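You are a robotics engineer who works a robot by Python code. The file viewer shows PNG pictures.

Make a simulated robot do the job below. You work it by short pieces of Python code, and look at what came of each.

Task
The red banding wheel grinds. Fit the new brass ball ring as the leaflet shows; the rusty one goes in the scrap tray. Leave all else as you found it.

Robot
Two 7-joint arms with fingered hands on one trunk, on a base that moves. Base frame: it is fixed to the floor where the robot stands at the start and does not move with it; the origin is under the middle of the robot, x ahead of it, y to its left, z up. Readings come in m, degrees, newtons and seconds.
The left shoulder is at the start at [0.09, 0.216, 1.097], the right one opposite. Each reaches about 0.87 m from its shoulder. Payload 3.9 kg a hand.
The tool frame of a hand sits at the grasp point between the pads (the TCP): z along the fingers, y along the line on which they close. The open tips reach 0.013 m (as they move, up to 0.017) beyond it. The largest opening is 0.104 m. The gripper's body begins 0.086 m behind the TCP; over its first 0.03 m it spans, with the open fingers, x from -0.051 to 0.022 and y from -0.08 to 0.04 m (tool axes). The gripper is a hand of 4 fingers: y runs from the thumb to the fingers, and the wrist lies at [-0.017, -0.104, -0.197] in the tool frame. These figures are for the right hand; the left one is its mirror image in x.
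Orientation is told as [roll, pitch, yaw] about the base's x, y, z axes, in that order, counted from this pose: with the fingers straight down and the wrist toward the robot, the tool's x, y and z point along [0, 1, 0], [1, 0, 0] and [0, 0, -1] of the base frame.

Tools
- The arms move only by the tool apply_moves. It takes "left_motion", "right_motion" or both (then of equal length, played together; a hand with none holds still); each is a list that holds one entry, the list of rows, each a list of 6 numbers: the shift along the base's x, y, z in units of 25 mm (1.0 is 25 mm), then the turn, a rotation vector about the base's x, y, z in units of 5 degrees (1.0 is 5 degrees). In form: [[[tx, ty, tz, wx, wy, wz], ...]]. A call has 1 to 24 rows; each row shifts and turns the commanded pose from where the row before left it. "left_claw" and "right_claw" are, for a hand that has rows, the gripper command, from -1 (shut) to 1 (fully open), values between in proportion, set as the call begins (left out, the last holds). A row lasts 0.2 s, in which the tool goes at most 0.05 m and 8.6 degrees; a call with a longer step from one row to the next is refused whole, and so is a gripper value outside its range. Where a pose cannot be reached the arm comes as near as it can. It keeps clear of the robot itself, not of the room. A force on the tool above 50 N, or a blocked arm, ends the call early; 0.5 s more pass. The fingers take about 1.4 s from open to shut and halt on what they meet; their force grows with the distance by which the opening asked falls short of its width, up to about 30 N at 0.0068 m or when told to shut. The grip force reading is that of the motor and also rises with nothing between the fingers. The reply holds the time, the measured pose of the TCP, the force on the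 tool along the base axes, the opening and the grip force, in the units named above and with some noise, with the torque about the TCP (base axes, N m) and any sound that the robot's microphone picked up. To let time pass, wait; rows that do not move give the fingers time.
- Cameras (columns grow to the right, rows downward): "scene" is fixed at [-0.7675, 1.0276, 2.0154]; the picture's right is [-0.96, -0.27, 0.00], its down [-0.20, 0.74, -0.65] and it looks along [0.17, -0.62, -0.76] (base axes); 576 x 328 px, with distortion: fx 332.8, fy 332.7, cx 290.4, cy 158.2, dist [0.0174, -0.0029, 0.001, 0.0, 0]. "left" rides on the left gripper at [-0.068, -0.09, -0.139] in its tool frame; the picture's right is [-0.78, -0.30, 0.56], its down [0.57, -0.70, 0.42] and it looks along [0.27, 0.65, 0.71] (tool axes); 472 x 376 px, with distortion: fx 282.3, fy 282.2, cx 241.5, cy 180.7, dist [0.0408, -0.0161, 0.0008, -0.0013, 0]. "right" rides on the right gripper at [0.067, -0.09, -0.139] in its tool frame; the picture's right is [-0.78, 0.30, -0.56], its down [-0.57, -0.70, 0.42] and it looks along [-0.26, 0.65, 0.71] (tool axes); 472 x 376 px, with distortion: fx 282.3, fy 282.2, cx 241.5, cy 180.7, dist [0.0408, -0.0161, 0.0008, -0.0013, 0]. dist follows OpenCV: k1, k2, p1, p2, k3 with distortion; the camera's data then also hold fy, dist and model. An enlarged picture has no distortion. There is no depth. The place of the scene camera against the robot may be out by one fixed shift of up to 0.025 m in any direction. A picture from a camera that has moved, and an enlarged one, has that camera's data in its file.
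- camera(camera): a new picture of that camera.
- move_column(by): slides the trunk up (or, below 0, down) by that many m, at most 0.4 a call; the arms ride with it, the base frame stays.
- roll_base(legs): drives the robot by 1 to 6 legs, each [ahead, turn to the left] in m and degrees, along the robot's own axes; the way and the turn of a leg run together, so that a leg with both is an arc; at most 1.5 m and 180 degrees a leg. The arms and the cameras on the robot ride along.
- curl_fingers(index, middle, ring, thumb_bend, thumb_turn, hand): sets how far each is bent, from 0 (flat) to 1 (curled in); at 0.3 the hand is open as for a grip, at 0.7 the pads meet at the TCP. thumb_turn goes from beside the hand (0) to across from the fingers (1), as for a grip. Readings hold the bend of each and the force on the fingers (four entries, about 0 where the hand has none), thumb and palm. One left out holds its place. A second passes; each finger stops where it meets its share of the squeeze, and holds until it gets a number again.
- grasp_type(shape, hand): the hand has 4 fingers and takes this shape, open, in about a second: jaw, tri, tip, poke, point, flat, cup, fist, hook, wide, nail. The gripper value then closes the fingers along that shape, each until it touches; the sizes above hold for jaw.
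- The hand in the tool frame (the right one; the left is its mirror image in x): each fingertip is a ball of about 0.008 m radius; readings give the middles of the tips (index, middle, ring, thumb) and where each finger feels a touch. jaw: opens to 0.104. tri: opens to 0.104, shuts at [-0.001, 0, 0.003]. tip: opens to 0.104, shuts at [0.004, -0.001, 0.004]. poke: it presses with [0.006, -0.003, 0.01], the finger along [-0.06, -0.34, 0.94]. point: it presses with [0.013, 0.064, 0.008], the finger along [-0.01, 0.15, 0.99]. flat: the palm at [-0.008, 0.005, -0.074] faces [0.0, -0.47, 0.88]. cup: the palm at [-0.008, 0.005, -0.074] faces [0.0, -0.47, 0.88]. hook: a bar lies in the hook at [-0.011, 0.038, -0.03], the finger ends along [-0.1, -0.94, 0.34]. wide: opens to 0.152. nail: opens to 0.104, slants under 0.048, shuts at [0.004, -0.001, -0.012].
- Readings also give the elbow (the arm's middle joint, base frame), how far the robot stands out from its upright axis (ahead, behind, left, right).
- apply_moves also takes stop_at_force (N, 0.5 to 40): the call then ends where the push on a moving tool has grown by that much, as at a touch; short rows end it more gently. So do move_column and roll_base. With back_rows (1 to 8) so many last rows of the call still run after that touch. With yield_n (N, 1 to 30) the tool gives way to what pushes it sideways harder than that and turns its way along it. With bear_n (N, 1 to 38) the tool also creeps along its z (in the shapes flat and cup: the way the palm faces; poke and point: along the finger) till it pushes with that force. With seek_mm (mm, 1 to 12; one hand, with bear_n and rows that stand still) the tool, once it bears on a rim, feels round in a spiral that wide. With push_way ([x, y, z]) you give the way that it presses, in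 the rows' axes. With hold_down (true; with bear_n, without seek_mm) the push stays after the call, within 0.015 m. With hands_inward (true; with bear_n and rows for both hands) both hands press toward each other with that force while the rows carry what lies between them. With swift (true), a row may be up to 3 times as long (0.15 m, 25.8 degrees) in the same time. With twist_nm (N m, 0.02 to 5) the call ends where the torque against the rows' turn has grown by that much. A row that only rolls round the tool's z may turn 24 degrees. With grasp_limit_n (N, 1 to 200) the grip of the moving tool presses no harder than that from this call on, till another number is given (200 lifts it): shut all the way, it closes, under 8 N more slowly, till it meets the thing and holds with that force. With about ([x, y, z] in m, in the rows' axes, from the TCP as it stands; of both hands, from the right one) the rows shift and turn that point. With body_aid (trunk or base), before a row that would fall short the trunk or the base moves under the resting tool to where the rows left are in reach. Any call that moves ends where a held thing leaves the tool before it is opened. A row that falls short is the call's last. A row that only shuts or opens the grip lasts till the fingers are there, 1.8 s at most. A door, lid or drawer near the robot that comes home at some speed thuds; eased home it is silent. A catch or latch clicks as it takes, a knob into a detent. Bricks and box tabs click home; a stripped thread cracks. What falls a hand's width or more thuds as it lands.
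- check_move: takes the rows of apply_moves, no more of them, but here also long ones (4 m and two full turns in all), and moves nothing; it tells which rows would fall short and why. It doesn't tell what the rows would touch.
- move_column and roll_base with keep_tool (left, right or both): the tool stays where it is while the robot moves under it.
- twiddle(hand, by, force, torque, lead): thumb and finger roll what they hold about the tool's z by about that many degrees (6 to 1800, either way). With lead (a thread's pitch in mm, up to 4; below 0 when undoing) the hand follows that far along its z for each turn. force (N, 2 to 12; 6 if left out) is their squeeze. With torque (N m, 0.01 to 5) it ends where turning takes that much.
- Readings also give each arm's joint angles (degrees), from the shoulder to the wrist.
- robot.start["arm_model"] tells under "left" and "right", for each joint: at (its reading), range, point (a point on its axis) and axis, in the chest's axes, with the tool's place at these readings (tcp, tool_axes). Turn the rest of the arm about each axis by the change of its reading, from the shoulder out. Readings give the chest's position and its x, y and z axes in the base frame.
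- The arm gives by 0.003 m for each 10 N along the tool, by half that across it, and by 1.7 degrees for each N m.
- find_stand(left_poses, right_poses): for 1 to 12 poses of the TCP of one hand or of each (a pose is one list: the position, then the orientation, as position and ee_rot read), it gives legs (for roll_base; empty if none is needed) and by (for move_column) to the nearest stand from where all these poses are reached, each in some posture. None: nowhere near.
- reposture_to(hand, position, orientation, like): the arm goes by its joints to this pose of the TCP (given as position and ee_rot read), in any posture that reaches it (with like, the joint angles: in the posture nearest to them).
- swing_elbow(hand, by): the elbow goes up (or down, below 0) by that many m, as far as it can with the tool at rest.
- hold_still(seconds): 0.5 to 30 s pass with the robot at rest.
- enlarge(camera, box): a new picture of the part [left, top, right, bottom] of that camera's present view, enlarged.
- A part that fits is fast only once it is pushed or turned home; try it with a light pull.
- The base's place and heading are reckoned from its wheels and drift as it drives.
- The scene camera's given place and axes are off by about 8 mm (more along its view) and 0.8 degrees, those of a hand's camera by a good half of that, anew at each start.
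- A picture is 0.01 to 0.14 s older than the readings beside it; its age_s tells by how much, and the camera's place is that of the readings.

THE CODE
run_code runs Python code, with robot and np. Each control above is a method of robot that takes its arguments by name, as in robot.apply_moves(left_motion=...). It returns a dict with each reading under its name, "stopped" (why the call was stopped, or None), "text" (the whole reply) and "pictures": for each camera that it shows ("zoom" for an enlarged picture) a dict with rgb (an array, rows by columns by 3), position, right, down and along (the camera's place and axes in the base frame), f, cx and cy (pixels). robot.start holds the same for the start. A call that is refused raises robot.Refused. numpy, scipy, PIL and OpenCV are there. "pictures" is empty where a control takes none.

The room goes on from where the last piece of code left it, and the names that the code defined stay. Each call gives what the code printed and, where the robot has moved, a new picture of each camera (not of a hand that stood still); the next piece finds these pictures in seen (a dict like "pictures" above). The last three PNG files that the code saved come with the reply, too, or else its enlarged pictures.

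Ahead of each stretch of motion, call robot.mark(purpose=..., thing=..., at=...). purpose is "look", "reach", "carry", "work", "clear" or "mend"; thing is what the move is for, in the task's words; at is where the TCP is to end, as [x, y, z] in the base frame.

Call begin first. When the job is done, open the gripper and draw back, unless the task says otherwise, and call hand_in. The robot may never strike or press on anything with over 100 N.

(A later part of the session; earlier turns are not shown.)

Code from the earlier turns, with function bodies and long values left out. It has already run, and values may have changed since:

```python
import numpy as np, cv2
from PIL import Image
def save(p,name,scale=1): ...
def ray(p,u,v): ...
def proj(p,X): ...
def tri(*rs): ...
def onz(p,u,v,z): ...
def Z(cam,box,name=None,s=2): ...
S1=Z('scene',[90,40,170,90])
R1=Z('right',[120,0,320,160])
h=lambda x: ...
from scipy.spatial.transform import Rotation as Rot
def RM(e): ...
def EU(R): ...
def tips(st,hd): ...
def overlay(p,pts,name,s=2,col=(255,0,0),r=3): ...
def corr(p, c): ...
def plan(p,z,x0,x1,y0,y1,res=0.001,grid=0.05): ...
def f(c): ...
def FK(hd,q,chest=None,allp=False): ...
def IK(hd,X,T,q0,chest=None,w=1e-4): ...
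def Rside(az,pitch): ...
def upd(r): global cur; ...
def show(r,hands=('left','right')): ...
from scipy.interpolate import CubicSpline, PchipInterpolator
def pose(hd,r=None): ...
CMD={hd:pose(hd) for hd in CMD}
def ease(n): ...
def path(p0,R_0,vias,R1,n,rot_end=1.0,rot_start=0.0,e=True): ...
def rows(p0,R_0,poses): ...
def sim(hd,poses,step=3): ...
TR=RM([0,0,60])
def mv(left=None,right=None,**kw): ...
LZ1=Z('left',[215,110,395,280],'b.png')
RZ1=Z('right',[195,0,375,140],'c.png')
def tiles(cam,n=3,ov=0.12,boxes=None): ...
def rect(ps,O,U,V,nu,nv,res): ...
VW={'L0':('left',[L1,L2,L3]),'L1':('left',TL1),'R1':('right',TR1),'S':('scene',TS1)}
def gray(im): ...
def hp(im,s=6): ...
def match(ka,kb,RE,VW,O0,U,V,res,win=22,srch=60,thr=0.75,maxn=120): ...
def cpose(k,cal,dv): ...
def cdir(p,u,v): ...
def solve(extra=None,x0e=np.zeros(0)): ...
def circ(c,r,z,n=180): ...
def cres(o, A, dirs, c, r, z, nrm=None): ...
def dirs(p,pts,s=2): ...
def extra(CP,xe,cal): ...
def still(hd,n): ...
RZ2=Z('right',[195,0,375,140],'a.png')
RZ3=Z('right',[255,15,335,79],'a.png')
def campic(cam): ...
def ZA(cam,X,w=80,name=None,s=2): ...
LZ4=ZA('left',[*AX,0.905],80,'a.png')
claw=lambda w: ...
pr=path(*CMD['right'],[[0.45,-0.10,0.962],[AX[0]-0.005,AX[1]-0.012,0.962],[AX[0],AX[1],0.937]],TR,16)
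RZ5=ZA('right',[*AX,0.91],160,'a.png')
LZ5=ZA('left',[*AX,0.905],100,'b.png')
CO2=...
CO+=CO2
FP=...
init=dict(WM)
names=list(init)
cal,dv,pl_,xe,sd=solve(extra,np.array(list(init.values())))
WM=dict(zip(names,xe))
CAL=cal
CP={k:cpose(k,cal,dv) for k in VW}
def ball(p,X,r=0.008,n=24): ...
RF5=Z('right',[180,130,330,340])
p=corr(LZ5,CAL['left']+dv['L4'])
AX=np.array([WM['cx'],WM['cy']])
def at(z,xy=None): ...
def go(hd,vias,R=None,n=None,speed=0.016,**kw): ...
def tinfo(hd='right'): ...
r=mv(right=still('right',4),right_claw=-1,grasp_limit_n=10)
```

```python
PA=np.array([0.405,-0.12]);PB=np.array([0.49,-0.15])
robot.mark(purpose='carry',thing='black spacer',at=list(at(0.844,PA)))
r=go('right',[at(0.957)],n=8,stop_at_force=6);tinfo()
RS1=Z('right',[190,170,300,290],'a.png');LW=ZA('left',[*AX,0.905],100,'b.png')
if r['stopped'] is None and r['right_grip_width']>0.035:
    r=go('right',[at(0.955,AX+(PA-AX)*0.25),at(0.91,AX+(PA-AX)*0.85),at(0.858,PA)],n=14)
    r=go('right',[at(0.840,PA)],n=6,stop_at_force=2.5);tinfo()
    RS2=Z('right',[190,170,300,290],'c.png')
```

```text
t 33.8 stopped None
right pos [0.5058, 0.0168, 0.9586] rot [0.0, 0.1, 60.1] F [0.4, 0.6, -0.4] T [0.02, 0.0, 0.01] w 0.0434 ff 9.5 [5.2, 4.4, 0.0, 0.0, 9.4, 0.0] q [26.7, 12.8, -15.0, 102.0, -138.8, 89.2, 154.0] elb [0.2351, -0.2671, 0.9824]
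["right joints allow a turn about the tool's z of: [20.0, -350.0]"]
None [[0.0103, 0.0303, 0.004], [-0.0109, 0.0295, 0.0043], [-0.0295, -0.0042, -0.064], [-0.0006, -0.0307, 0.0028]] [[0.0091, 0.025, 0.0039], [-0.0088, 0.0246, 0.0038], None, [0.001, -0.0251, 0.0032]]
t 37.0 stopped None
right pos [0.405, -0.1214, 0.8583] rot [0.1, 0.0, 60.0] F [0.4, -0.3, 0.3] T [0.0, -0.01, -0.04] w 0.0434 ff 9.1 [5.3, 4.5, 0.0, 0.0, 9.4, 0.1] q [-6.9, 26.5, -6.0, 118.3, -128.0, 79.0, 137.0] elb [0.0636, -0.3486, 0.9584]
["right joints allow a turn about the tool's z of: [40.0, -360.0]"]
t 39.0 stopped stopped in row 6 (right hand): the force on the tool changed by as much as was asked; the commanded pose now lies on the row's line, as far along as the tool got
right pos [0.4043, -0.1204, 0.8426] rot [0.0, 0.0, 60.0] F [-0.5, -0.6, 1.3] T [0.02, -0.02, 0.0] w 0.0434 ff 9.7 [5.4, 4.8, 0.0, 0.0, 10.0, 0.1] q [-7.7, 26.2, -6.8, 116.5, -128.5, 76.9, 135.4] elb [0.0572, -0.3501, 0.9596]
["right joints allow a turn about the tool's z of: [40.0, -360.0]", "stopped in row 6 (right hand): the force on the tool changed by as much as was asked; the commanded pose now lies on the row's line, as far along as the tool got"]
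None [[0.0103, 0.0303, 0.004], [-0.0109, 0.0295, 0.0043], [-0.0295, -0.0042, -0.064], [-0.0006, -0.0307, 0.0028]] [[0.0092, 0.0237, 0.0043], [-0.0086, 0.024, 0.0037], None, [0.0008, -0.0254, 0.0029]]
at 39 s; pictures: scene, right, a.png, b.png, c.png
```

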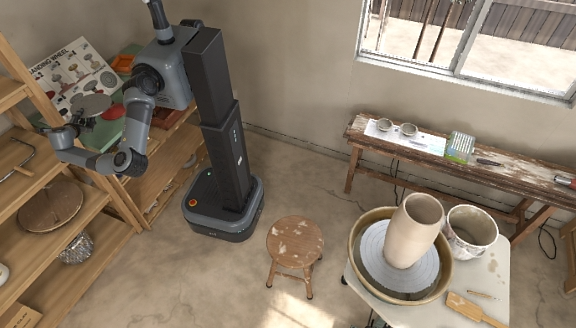

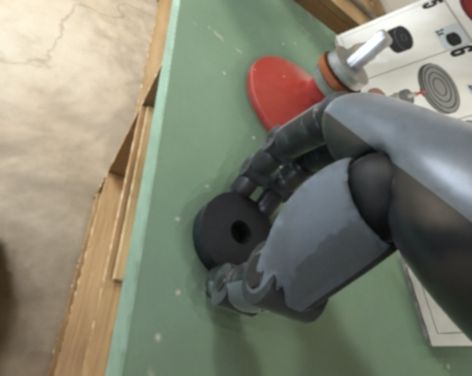

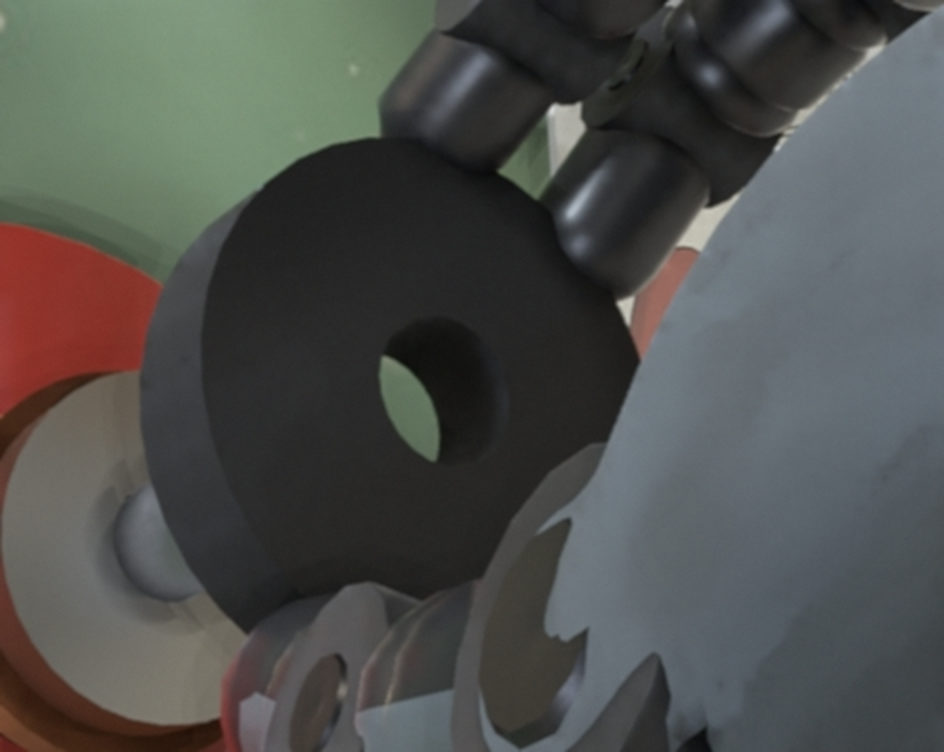

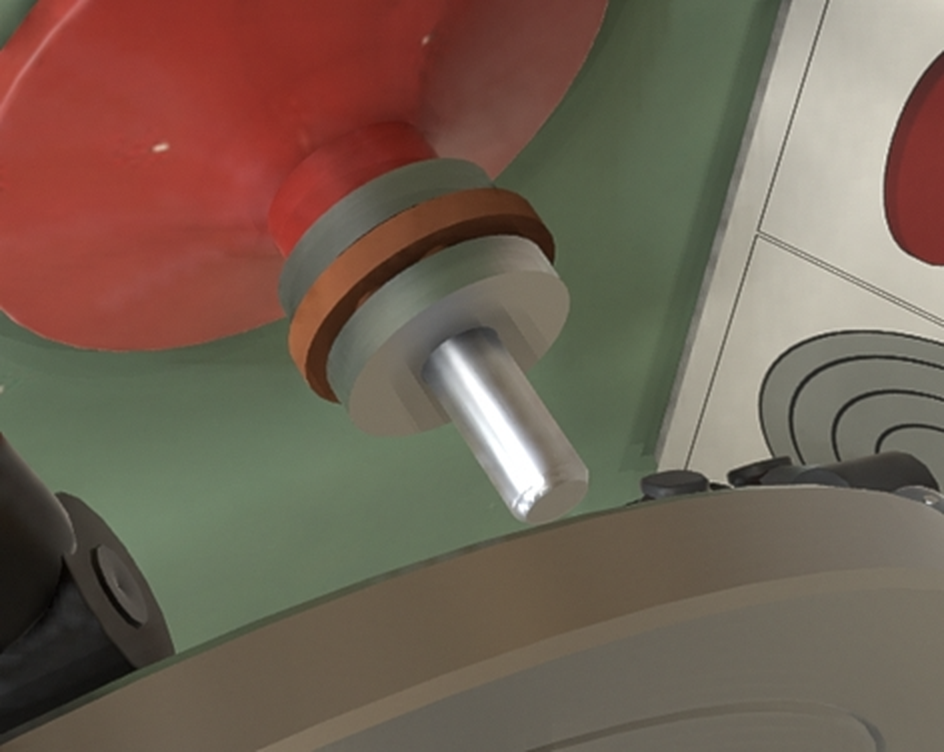

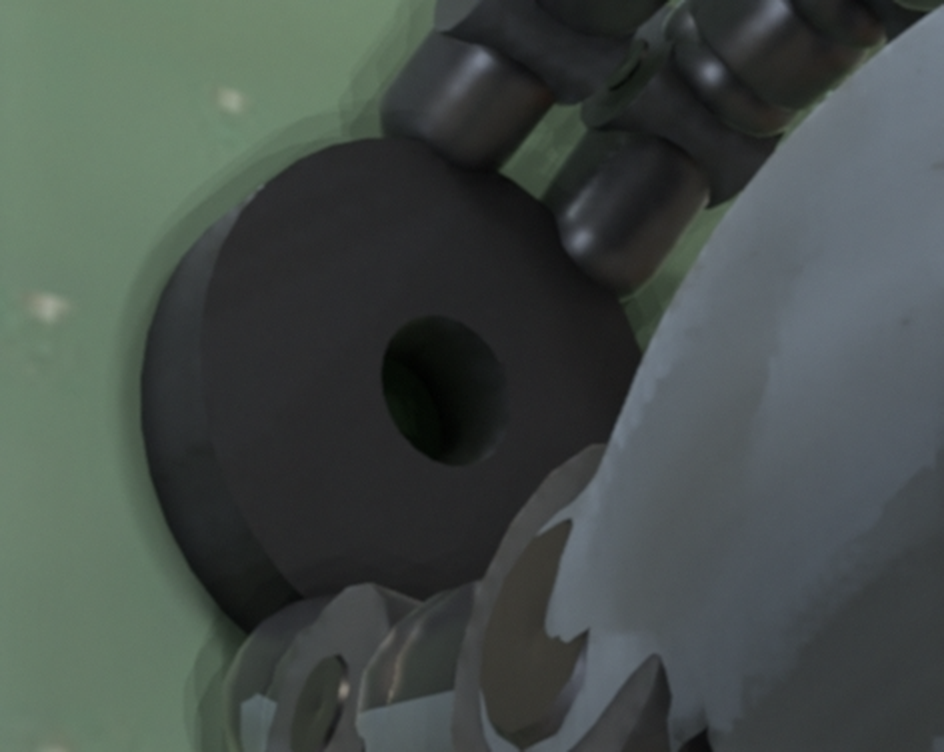

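```python
SP=pose('right')[0].copy();print(SP)
robot.mark(purpose='clear',thing='black spacer',at=list(at(0.88,PA)))
CMD['right']=(CMD['right'][0],TR)
r=mv(right=still('right',2),right_claw=claw(0.062))
RS3=Z('right',[190,170,300,290])
robot.mark(purpose='reach',thing='upper steel washer',at=list(at(0.9003)))
r=go('right',[at(0.875,PA),at(0.93,PA+(AX-PA)*0.3),at(0.958,PA+(AX-PA)*0.8),at(0.945),at(0.9003)],n=22,hold=1)
RW0=Z('right',[190,170,300,290],'a.png');ZA('left',[*AX,0.905],100,'b.png');save(RS3,'c.png',2)
```

```text
[ 0.4043 -0.1204  0.8426]
t 40.7 stopped None
right pos [0.4037, -0.1189, 0.8428] rot [0.1, 0.0, 60.0] F [0.3, 0.5, -1.3] T [0.04, 0.0, -0.01] w 0.0623 ff 0.1 [0.0, 0.0, 0.1, 0.0, 0.0, 0.0] q [-7.7, 26.2, -6.9, 116.4, -128.5, 76.9, 135.4] elb [0.0572, -0.3501, 0.9596]
["right joints allow a turn about the tool's z of: [40.0, -360.0]"]
t 45.7 stopped None
right pos [0.5079, 0.0159, 0.9013] rot [0.0, 0.0, 60.0] F [-0.1, -0.7, -0.1] T [0.01, 0.0, 0.02] w 0.0623 ff 0.2 [0.0, 0.0, 0.1, 0.0, 0.1, 0.0] q [22.4, 14.4, -18.4, 98.2, -138.8, 80.8, 150.9] elb [0.2136, -0.275, 0.9711]
["right joints allow a turn about the tool's z of: [20.0, -350.0]"]
at 46 s; pictures: scene, right, a.png, b.png, c.png
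```

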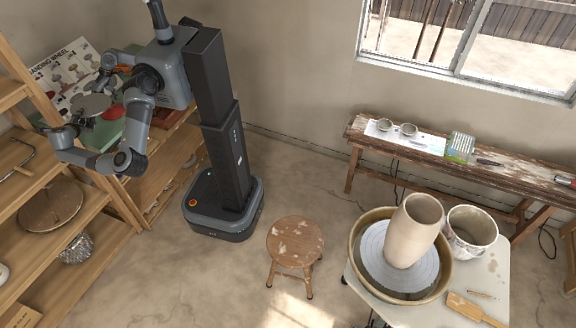

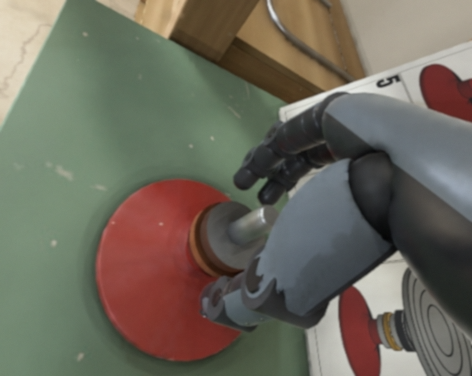

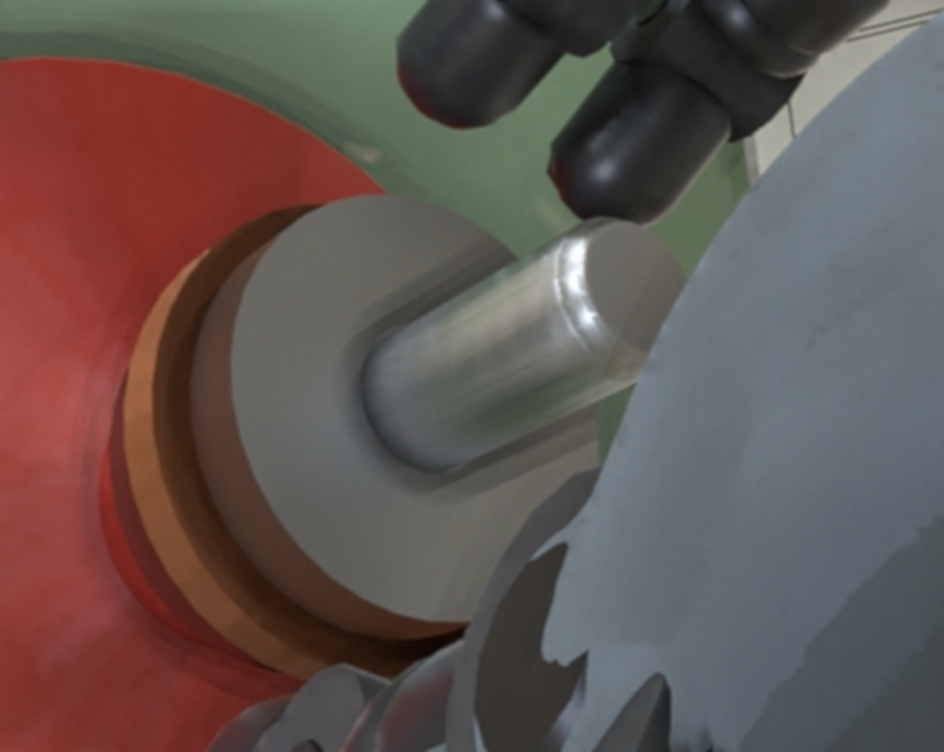

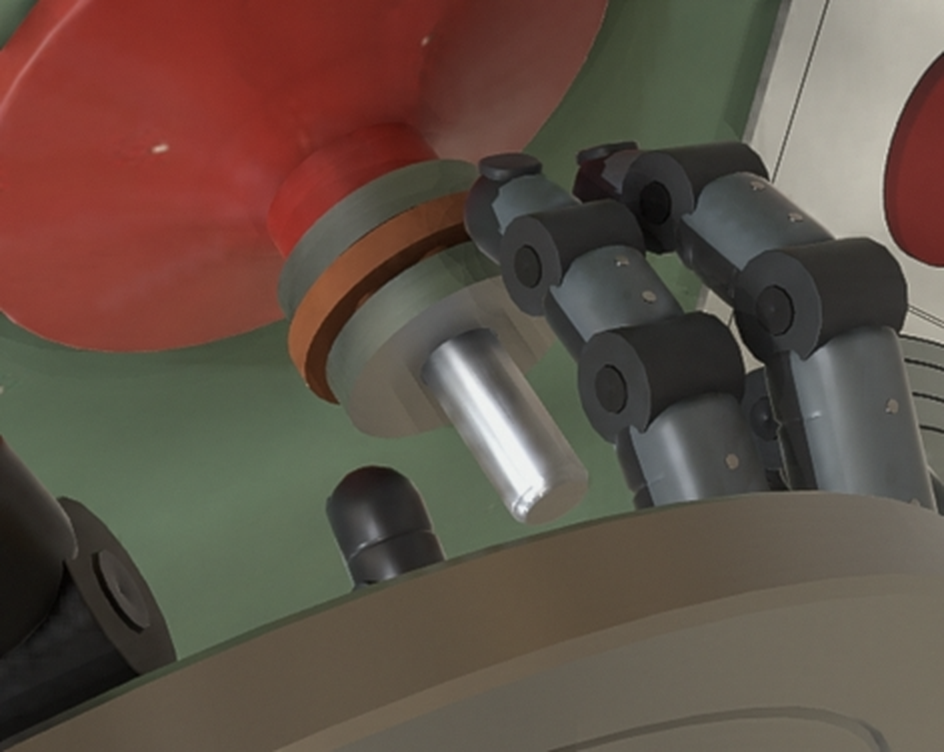

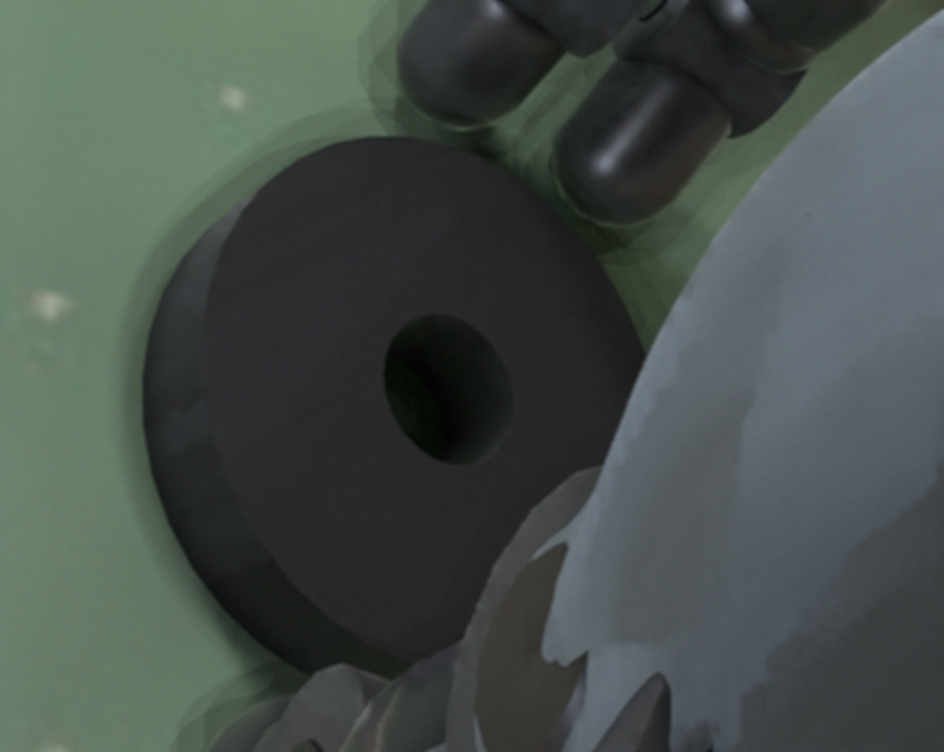

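```python
def avgpose(hd,n=12):
    Ps=[];Es=[];Cs=[]
    for i in range(n):
        r=robot.camera(camera=hd)
        if hd+'_position' in r: Ps.append(r[hd+'_position']);Es.append(r[hd+'_ee_rot'])
        Cs.append(r['pictures'][hd]['position'])
    return np.array(Ps),np.array(Es),np.array(Cs)
Ps,Es,Cs=avgpose('right',6);print(Ps,Es,Cs,CMD['right'][0])
robot.mark(purpose='reach',thing='upper steel washer',at=list(at(0.8995)))
r=go('right',[at(0.8995)],n=1,hold=3,right_claw=-1,grasp_limit_n=10);tinfo()
RW1=Z('right',[190,170,300,290],'a.png');ZA('left',[*AX,0.905],100,'b.png');STw=dict(cur)
```

```text
[] [] [[ 0.4053 -0.0284  1.0405]
 [ 0.4053 -0.0284  1.0405]
 [ 0.4053 -0.0284  1.0405]
 [ 0.4053 -0.0284  1.0405]
 [ 0.4053 -0.0284  1.0405]
 [ 0.4053 -0.0284  1.0405]] [0.507  0.0167 0.9003]
t 48.0 stopped None
right pos [0.5069, 0.0168, 0.9002] rot [0.0, 0.0, 60.1] F [0.2, 0.7, 0.1] T [-0.01, 0.03, 0.04] w 0.0339 ff 7.3 [4.1, 3.2, 0.0, 0.1, 6.0, 0.0] q [22.4, 14.4, -18.5, 98.1, -138.8, 80.7, 150.9] elb [0.2136, -0.275, 0.9711]
["right joints allow a turn about the tool's z of: [20.0, -350.0]"]
[0.4, 0.6, 0.45] [[0.0093, 0.0239, 0.0041], [-0.0107, 0.0228, 0.0037], [-0.0294, -0.0074, -0.0615], [-0.0004, -0.0271, 0.0028]] [[0.0078, 0.0197, 0.0035], [-0.0089, 0.0174, 0.0037], None, [0.0012, -0.0213, 0.0049]]
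at 48 s; pictures: scene, right, a.png, b.png
```

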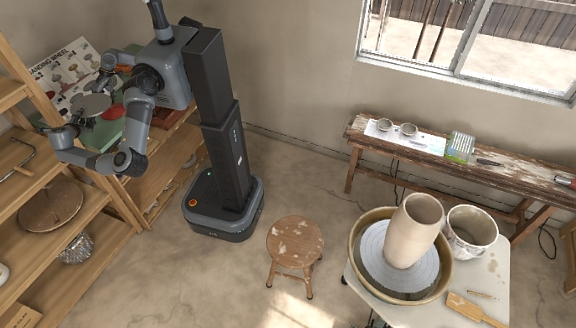

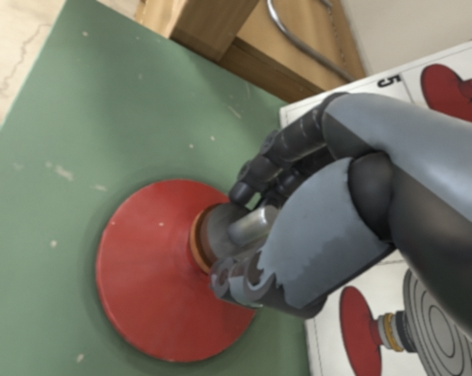

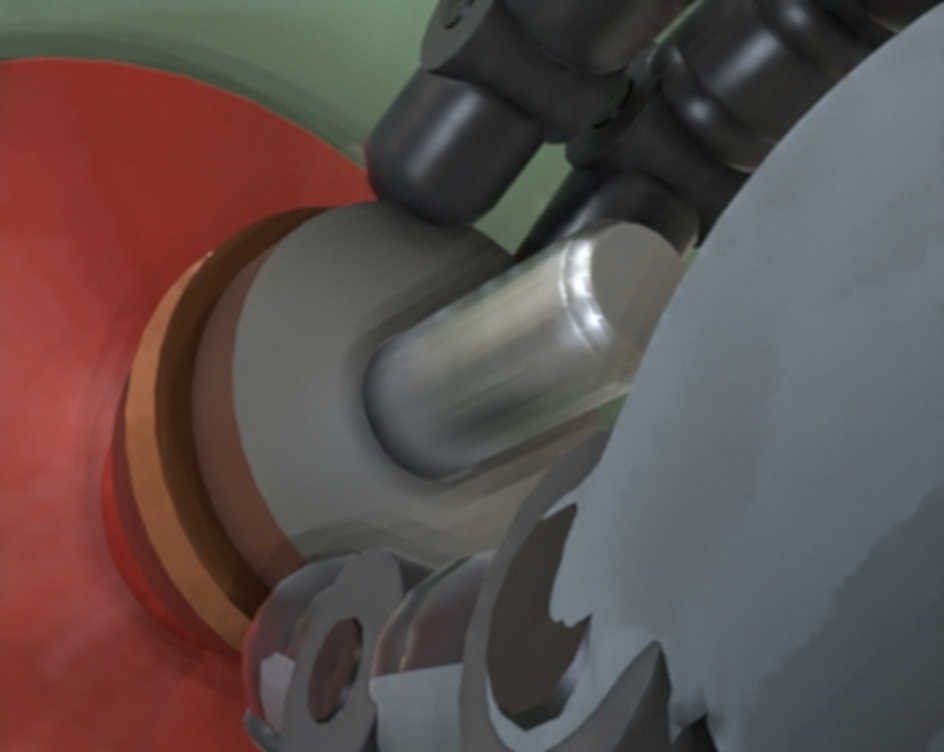

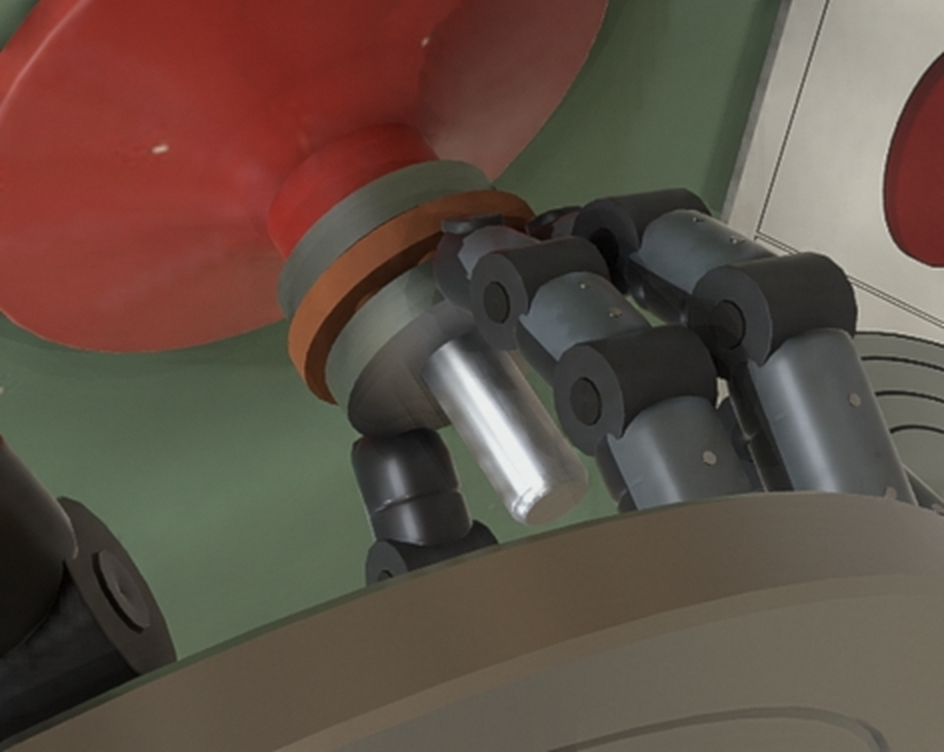

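```python
robot.mark(purpose='carry',thing='upper steel washer',at=list(at(0.842,PB)))
r=go('right',[at(0.955)],n=9,stop_at_force=6);tinfo()
RW2=Z('right',[190,170,300,290],'a.png');LW=ZA('left',[*AX,0.905],100,'b.png')
if r['stopped'] is None and r['right_grip_width']>0.028:
    r=go('right',[at(0.953,AX+(PB-AX)*0.25),at(0.91,AX+(PB-AX)*0.85),at(0.855,PB)],n=14)
    r=go('right',[at(0.837,PB)],n=6,stop_at_force=2.5);tinfo()
    RW3=Z('right',[190,170,300,290],'c.png')
```

```text
t 49.3 stopped stopped in row 4 (right hand): the held thing left the tool; the commanded pose is now the measured one
right pos [0.5066, 0.0162, 0.9127] rot [0.0, 0.0, 60.0] F [-0.2, -0.3, -0.7] T [-0.01, 0.0, 0.02] w 0.0161 ff 0.1 [0.0, 0.1, 0.0, 0.1, 0.0, 0.0] q [22.9, 13.8, -17.5, 99.2, -139.1, 82.7, 151.3] elb [0.218, -0.2697, 0.973]
["right joints allow a turn about the tool's z of: [20.0, -340.0]", 'stopped in row 4 (right hand): the held thing left the tool; the commanded pose is now the measured one']
None [[0.0079, 0.0154, 0.0043], [-0.0112, 0.0152, 0.0044], [-0.0302, -0.0082, -0.0546], [0.0003, -0.0165, 0.0032]] None
at 50 s; pictures: scene, right, a.png, b.png
```

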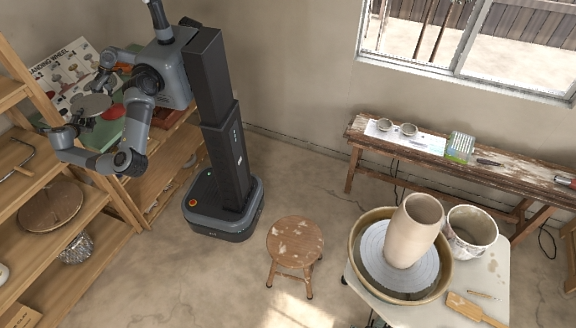

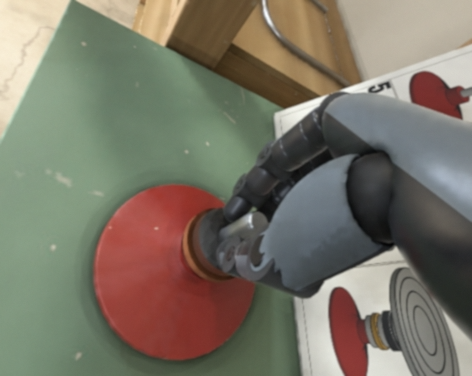

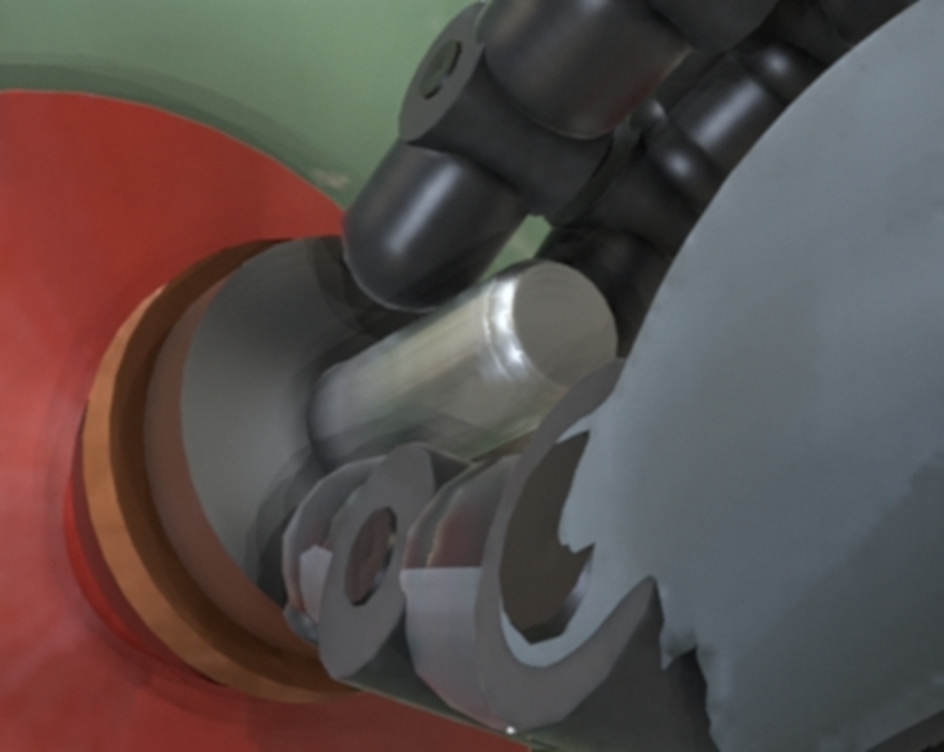

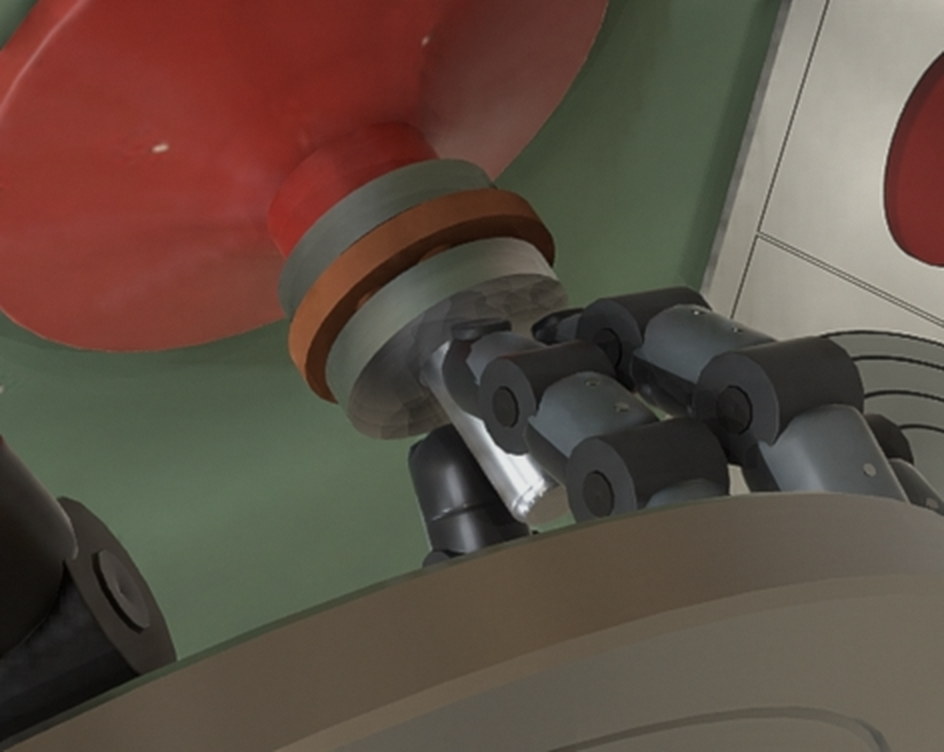

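```python
CMD['right']=(CMD['right'][0],TR)
robot.mark(purpose='mend',thing='rusty ball ring',at=list(at(0.8875)))
r=mv(right=still('right',3),right_claw=claw(0.064))
robot.mark(purpose='reach',thing='rusty ball ring',at=list(at(0.8875)))
r=go('right',[at(0.8872)],n=5,stop_at_force=5);tinfo()
RR0=Z('right',[190,170,300,290],'a.png');LL=ZA('left',[*AX,0.895],100)
p=corr(LL,CAL['left']+dv['L4']);overlay(p,np.vstack([ball(p,X,.0068) for X in tips(cur,'right')]+[circ(AX,WM['rr'],WM['zr0'],60),circ(AX,WM['rr'],WM['zr1'],60)]),'b.png',r=1,col=(0,255,255))
# tray geometry from the early pictures
s1=corr(S1,CAL['scene']);r1=corr(R1,CAL['right'])
print('rim near right',tri(ray(s1,h(642),h(200)),ray(r1,357,166)),'rim far right',tri(ray(s1,h(432),h(190)),ray(r1,366,88)),'rim near left',tri(ray(s1,h(535),h(352)),ray(r1,204,47)))
im=plan(s1,0.878,0.58,0.80,-0.48,-0.24,0.0004,0.02);im2=plan(r1,0.878,0.58,0.80,-0.48,-0.24,0.0004,0.02)
Image.fromarray(np.hstack([np.array(im),np.array(im2)])).save('c.png')
```

```text
t 51.1 stopped None
right pos [0.5068, 0.0163, 0.9128] rot [0.0, 0.0, 60.0] F [-0.5, -0.6, 0.6] T [0.0, 0.01, 0.03] w 0.0626 ff 0.1 [0.0, 0.1, 0.1, 0.0, 0.0, 0.0] q [23.0, 13.8, -17.5, 99.2, -139.1, 82.7, 151.3] elb [0.2145, -0.2744, 0.9727]
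["right joints allow a turn about the tool's z of: [20.0, -340.0]"]
t 52.7 stopped None
right pos [0.5089, 0.0166, 0.8877] rot [0.1, 0.0, 60.1] F [0.6, 0.3, 0.3] T [-0.01, 0.0, 0.02] w 0.0626 ff 0.1 [0.1, 0.0, 0.1, 0.0, 0.1, 0.0] q [21.1, 13.7, -18.6, 97.1, -139.6, 79.2, 149.4] elb [0.2076, -0.2736, 0.9699]
["right joints allow a turn about the tool's z of: [20.0, -350.0]"]
None [[0.0103, 0.04, 0.0037], [-0.0112, 0.0392, 0.0036], [-0.0306, -0.0068, -0.0531], [0.0002, -0.0412, 0.002]] None
rim near right (array([ 0.6399, -0.421 ,  0.8758]), [0.0006009699507644786, 0.0006009699507642641]) rim far right (array([ 0.736 , -0.3985,  0.8791]), [0.00027065460628861095, 0.0002706546062886049]) rim near left (array([ 0.6131, -0.2973,  0.8799]), [0.0004969371834528385, 0.000496937183452935])
at 53 s; pictures: scene, right, a.png, b.png, c.png
```

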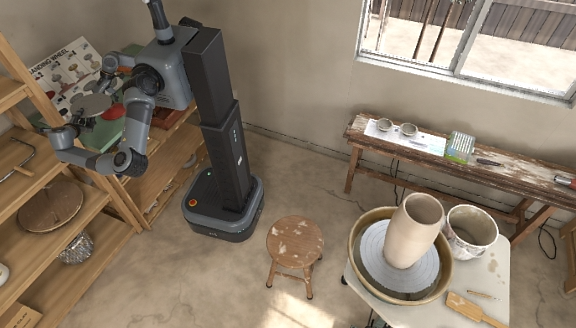

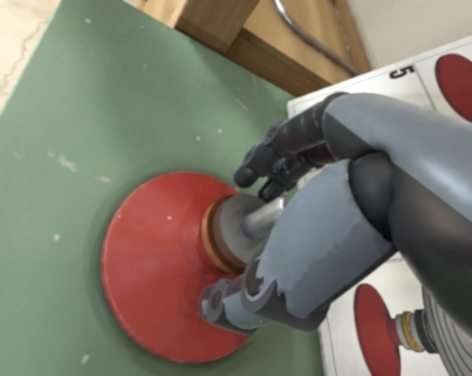

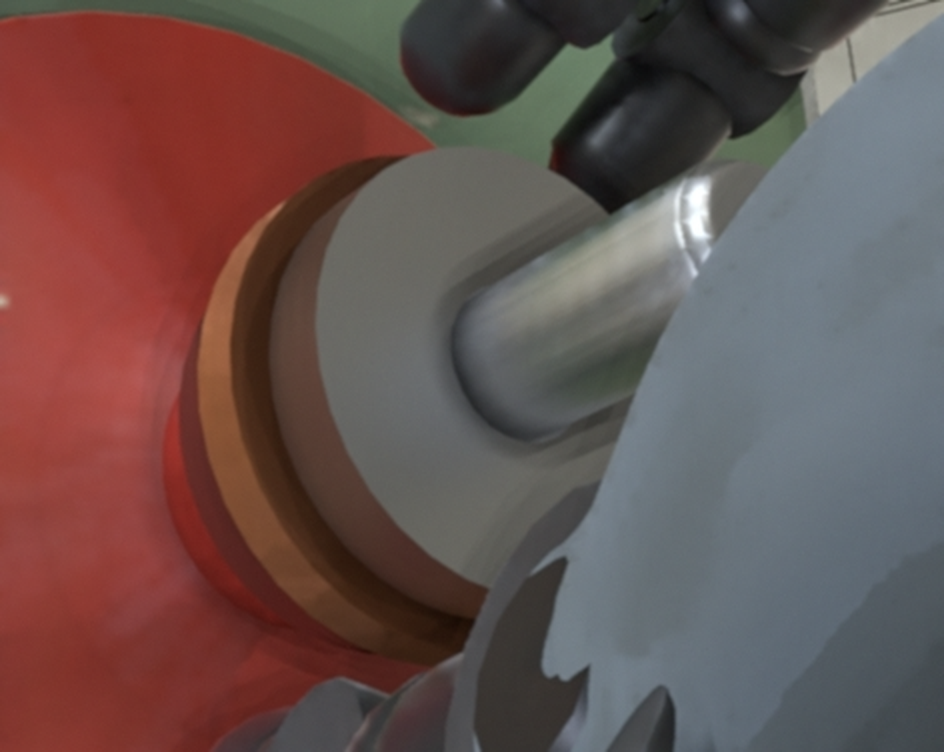

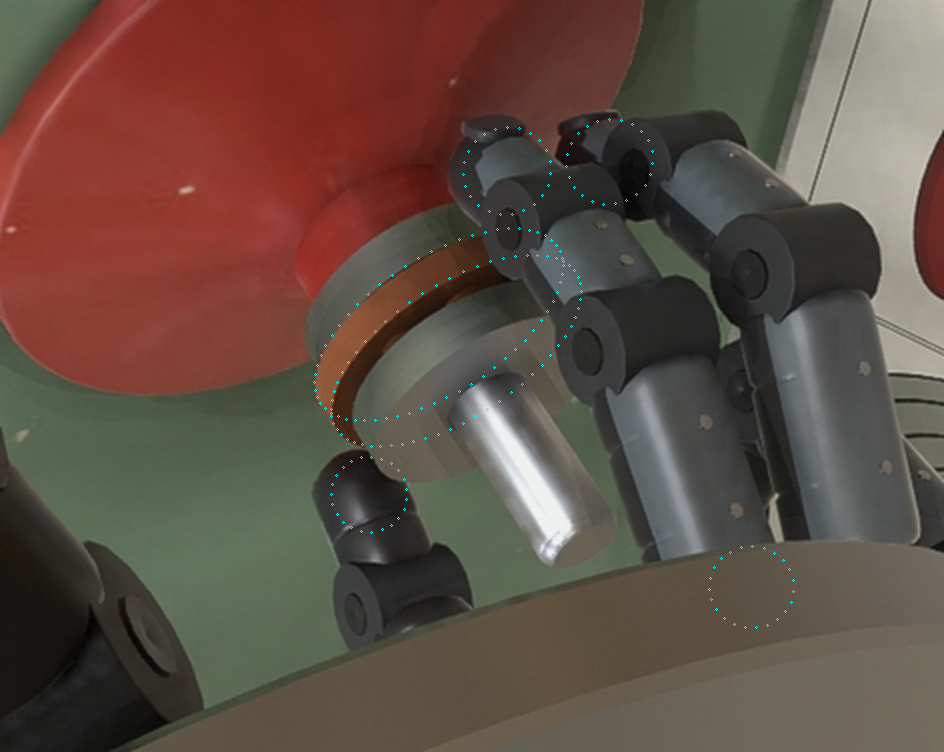

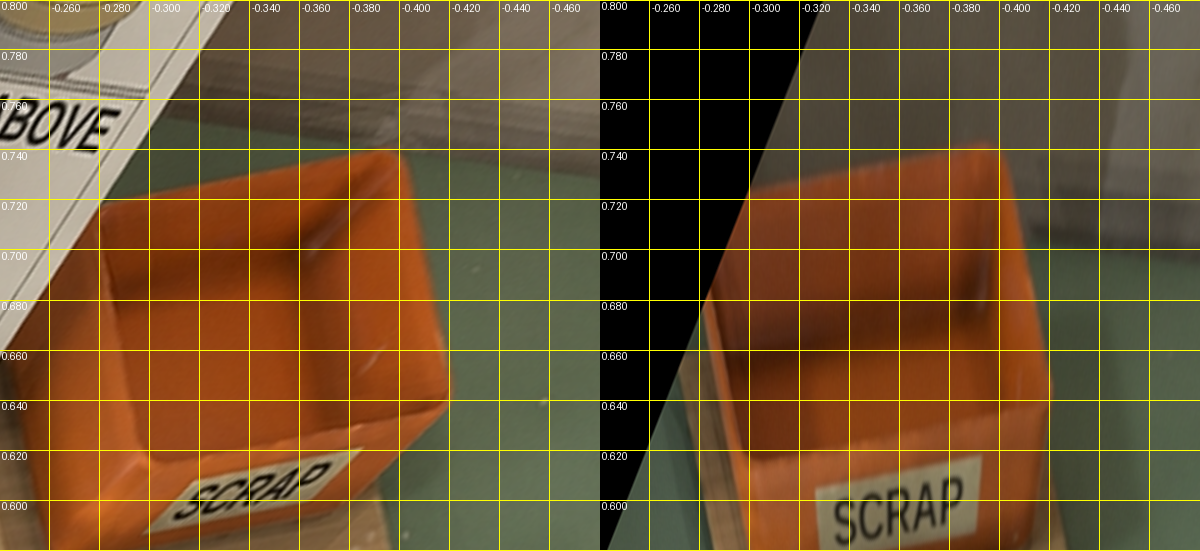

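```python
r=mv(right=still('right',4),right_claw=-1,grasp_limit_n=10);tinfo()
RR1=Z('right',[190,170,300,290],'a.png');ZA('left',[*AX,0.895],100,'b.png');STr=dict(cur)
PT=np.array([0.676,-0.351])
for yaw in [45,55,65,75,90,100]:
    for z in [0.853,0.92]:
        q,e=IK('right',at(z,PT),RM([0,0,yaw]),[40,33,10,45,-125,75,100],cur['chest position']);print(yaw,z,np.round(q),round(e,4))
```

```text
t 54.7 stopped None
right pos [0.5089, 0.0164, 0.8878] rot [0.1, 0.0, 60.0] F [-0.3, 0.5, -1.2] T [0.01, -0.01, 0.0] w 0.04 ff 10.2 [4.6, 4.6, 0.0, 0.1, 8.9, 0.0] q [21.1, 13.7, -18.6, 97.1, -139.6, 79.2, 149.5] elb [0.2076, -0.2736, 0.9699]
["right joints allow a turn about the tool's z of: [20.0, -350.0]"]
[0.16, 0.02, -0.3] [[0.0092, 0.0287, 0.0039], [-0.0111, 0.0258, 0.0046], [-0.0298, -0.0065, -0.06], [0.0005, -0.0304, 0.0034]] [[0.0085, 0.0219, 0.0041], [-0.0092, 0.0204, 0.0041], None, [0.001, -0.0241, 0.003]]
45 0.853 [  39.   32.   12.   40. -125.   73.  108.] 0.0
45 0.92 [  40.   35.   12.   48. -125.   80.  115.] 0.0
55 0.853 [  45.   33.   12.   29. -124.   77.   95.] 0.0
55 0.92 [  45.   35.   11.   39. -123.   84.  103.] 0.0
65 0.853 [  58.   34.   15.    6. -129.   77.   78.] 0.0004
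65 0.92 [  52.   36.   10.   28. -124.   87.   91.] 0.0
75 0.853 [  59.   32.   47.    7. -163.   82.   69.] 0.1056
75 0.92 [  64.   35.   39.    7. -158.   89.   73.] 0.0016
90 0.853 [  60.   32.   43.    7. -163.   87.   58.] 0.2674
90 0.92 [  65.   35.   41.    7. -163.   94.   62.] 0.1653
100 0.853 [  61.   32.   39.    7. -163.   90.   51.] 0.3641
100 0.92 [  66.   34.   38.    7. -163.   97.   54.] 0.2647
at 55 s; pictures: scene, right, a.png, b.png
```

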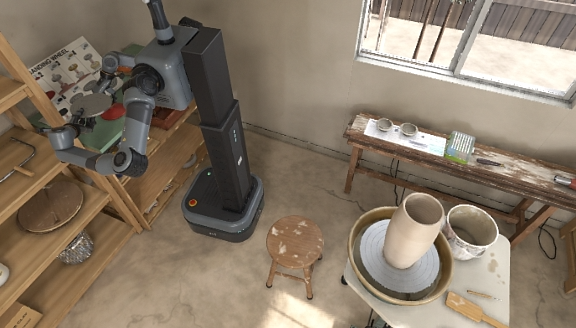

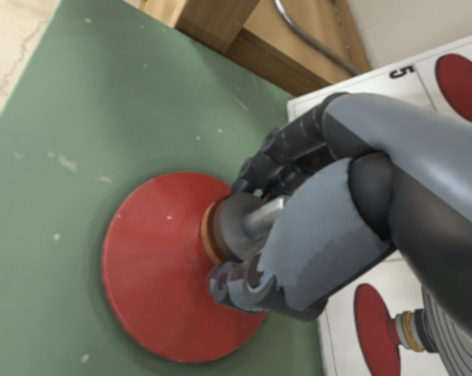

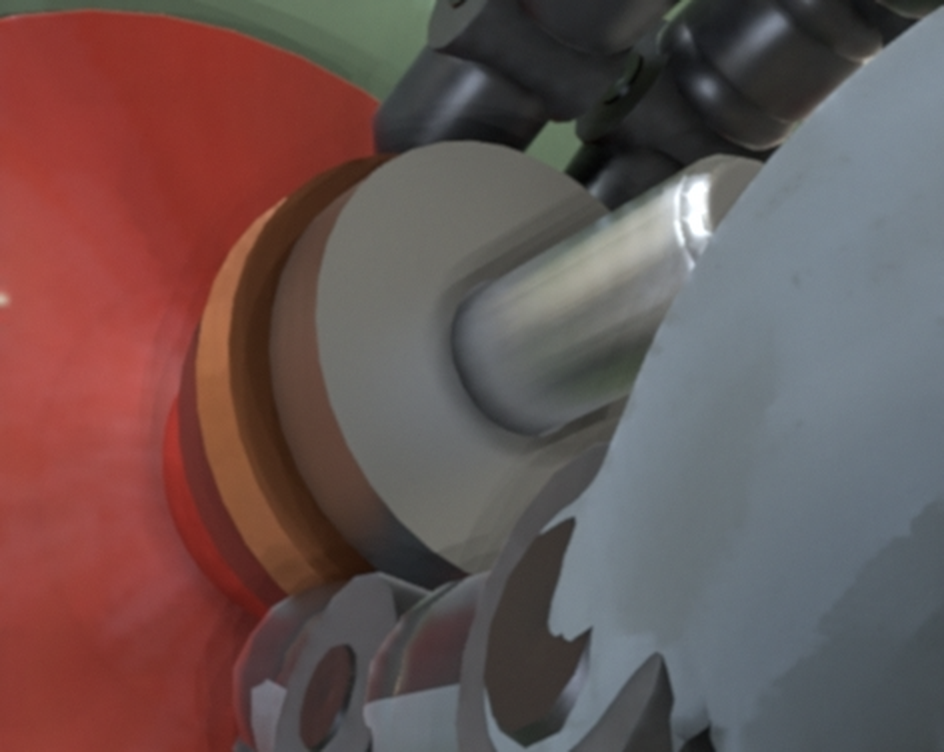

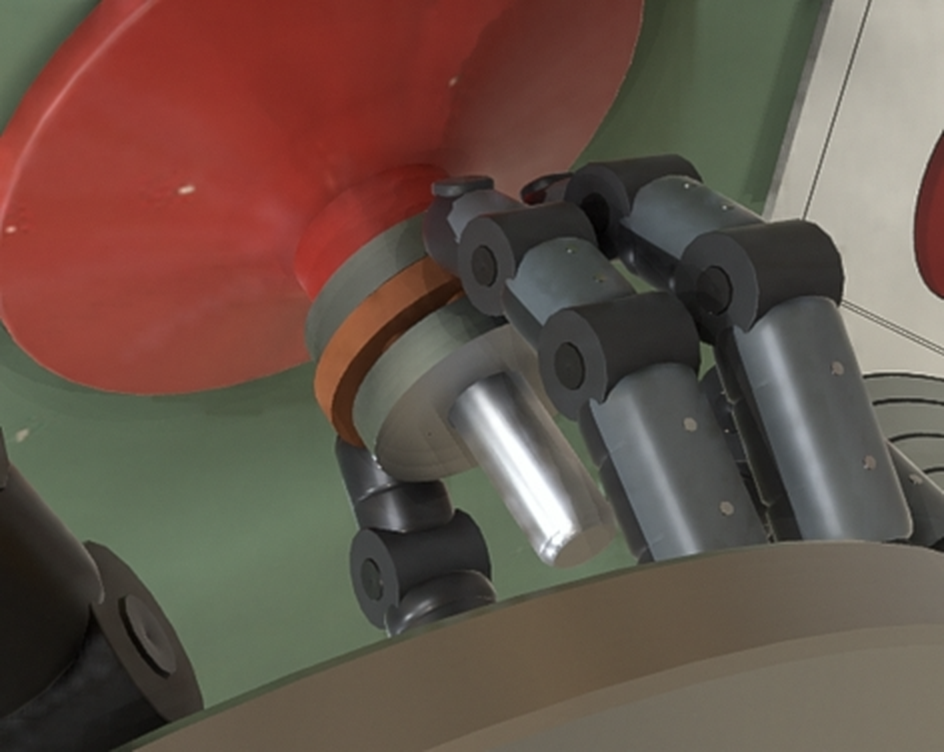

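```python
robot.mark(purpose='carry',thing='rusty ball ring',at=list(at(0.857,PT)))
r=go('right',[at(0.950)],n=12,stop_at_force=6);tinfo()
RR2=Z('right',[190,170,300,290],'a.png');LW=ZA('left',[*AX,0.905],100,'b.png')
TT=RM([0,0,58])
def smooth(p0,R_0,vias,R1,n):
    pts=np.array([p0]+[np.array(v,float) for v in vias])
    L=np.r_[0,np.cumsum(np.linalg.norm(np.diff(pts,axis=0),axis=1)+1e-9)];L/=L[-1]
    s=np.arange(1,n+1)/n;s=0.12*s+0.88*(3*s**2-2*s**3)
    Ps=PchipInterpolator(L,pts)(s);rv=Rot.from_matrix(R1@R_0.T).as_rotvec()
    return [(P_,Rot.from_rotvec(rv*k).as_matrix()@R_0) for P_,k in zip(Ps,s)]
PT=np.array([0.6745,-0.350])
pt=smooth(*CMD['right'],[[0.53,-0.15,0.95],[0.60,-0.29,0.94],at(0.908,PT)],TT,24)
print(robot.check_move(right_motion=rows(*CMD['right'],pt[1::2]+[(at(0.853,PT),TT)]))['text'])
```

```text
t 57.8 stopped None
right pos [0.5071, 0.0149, 0.9494] rot [0.1, 0.0, 60.1] F [-0.2, -0.3, -2.2] T [0.0, -0.02, 0.01] w 0.0398 ff 10.1 [4.7, 4.6, 0.0, 0.1, 8.9, 0.0] q [26.5, 14.1, -16.2, 101.3, -137.8, 87.3, 154.3] elb [0.2371, -0.2706, 0.9835]
["right joints allow a turn about the tool's z of: [20.0, -350.0]"]
None [[0.0092, 0.0287, 0.0039], [-0.0111, 0.0258, 0.0046], [-0.0298, -0.0049, -0.0645], [0.0005, -0.0304, 0.0034]] [[0.0086, 0.0218, 0.0035], [-0.0091, 0.0209, 0.0045], None, [0.0014, -0.0241, 0.0032]]
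every row is in reach
right fingertips at the last pose, as now bent (base frame): [[0.682, -0.321, 0.848], [0.698, -0.334, 0.848], [0.698, -0.37, 0.916], [0.659, -0.375, 0.849]]
at 58 s; pictures: scene, right, a.png, b.png
```

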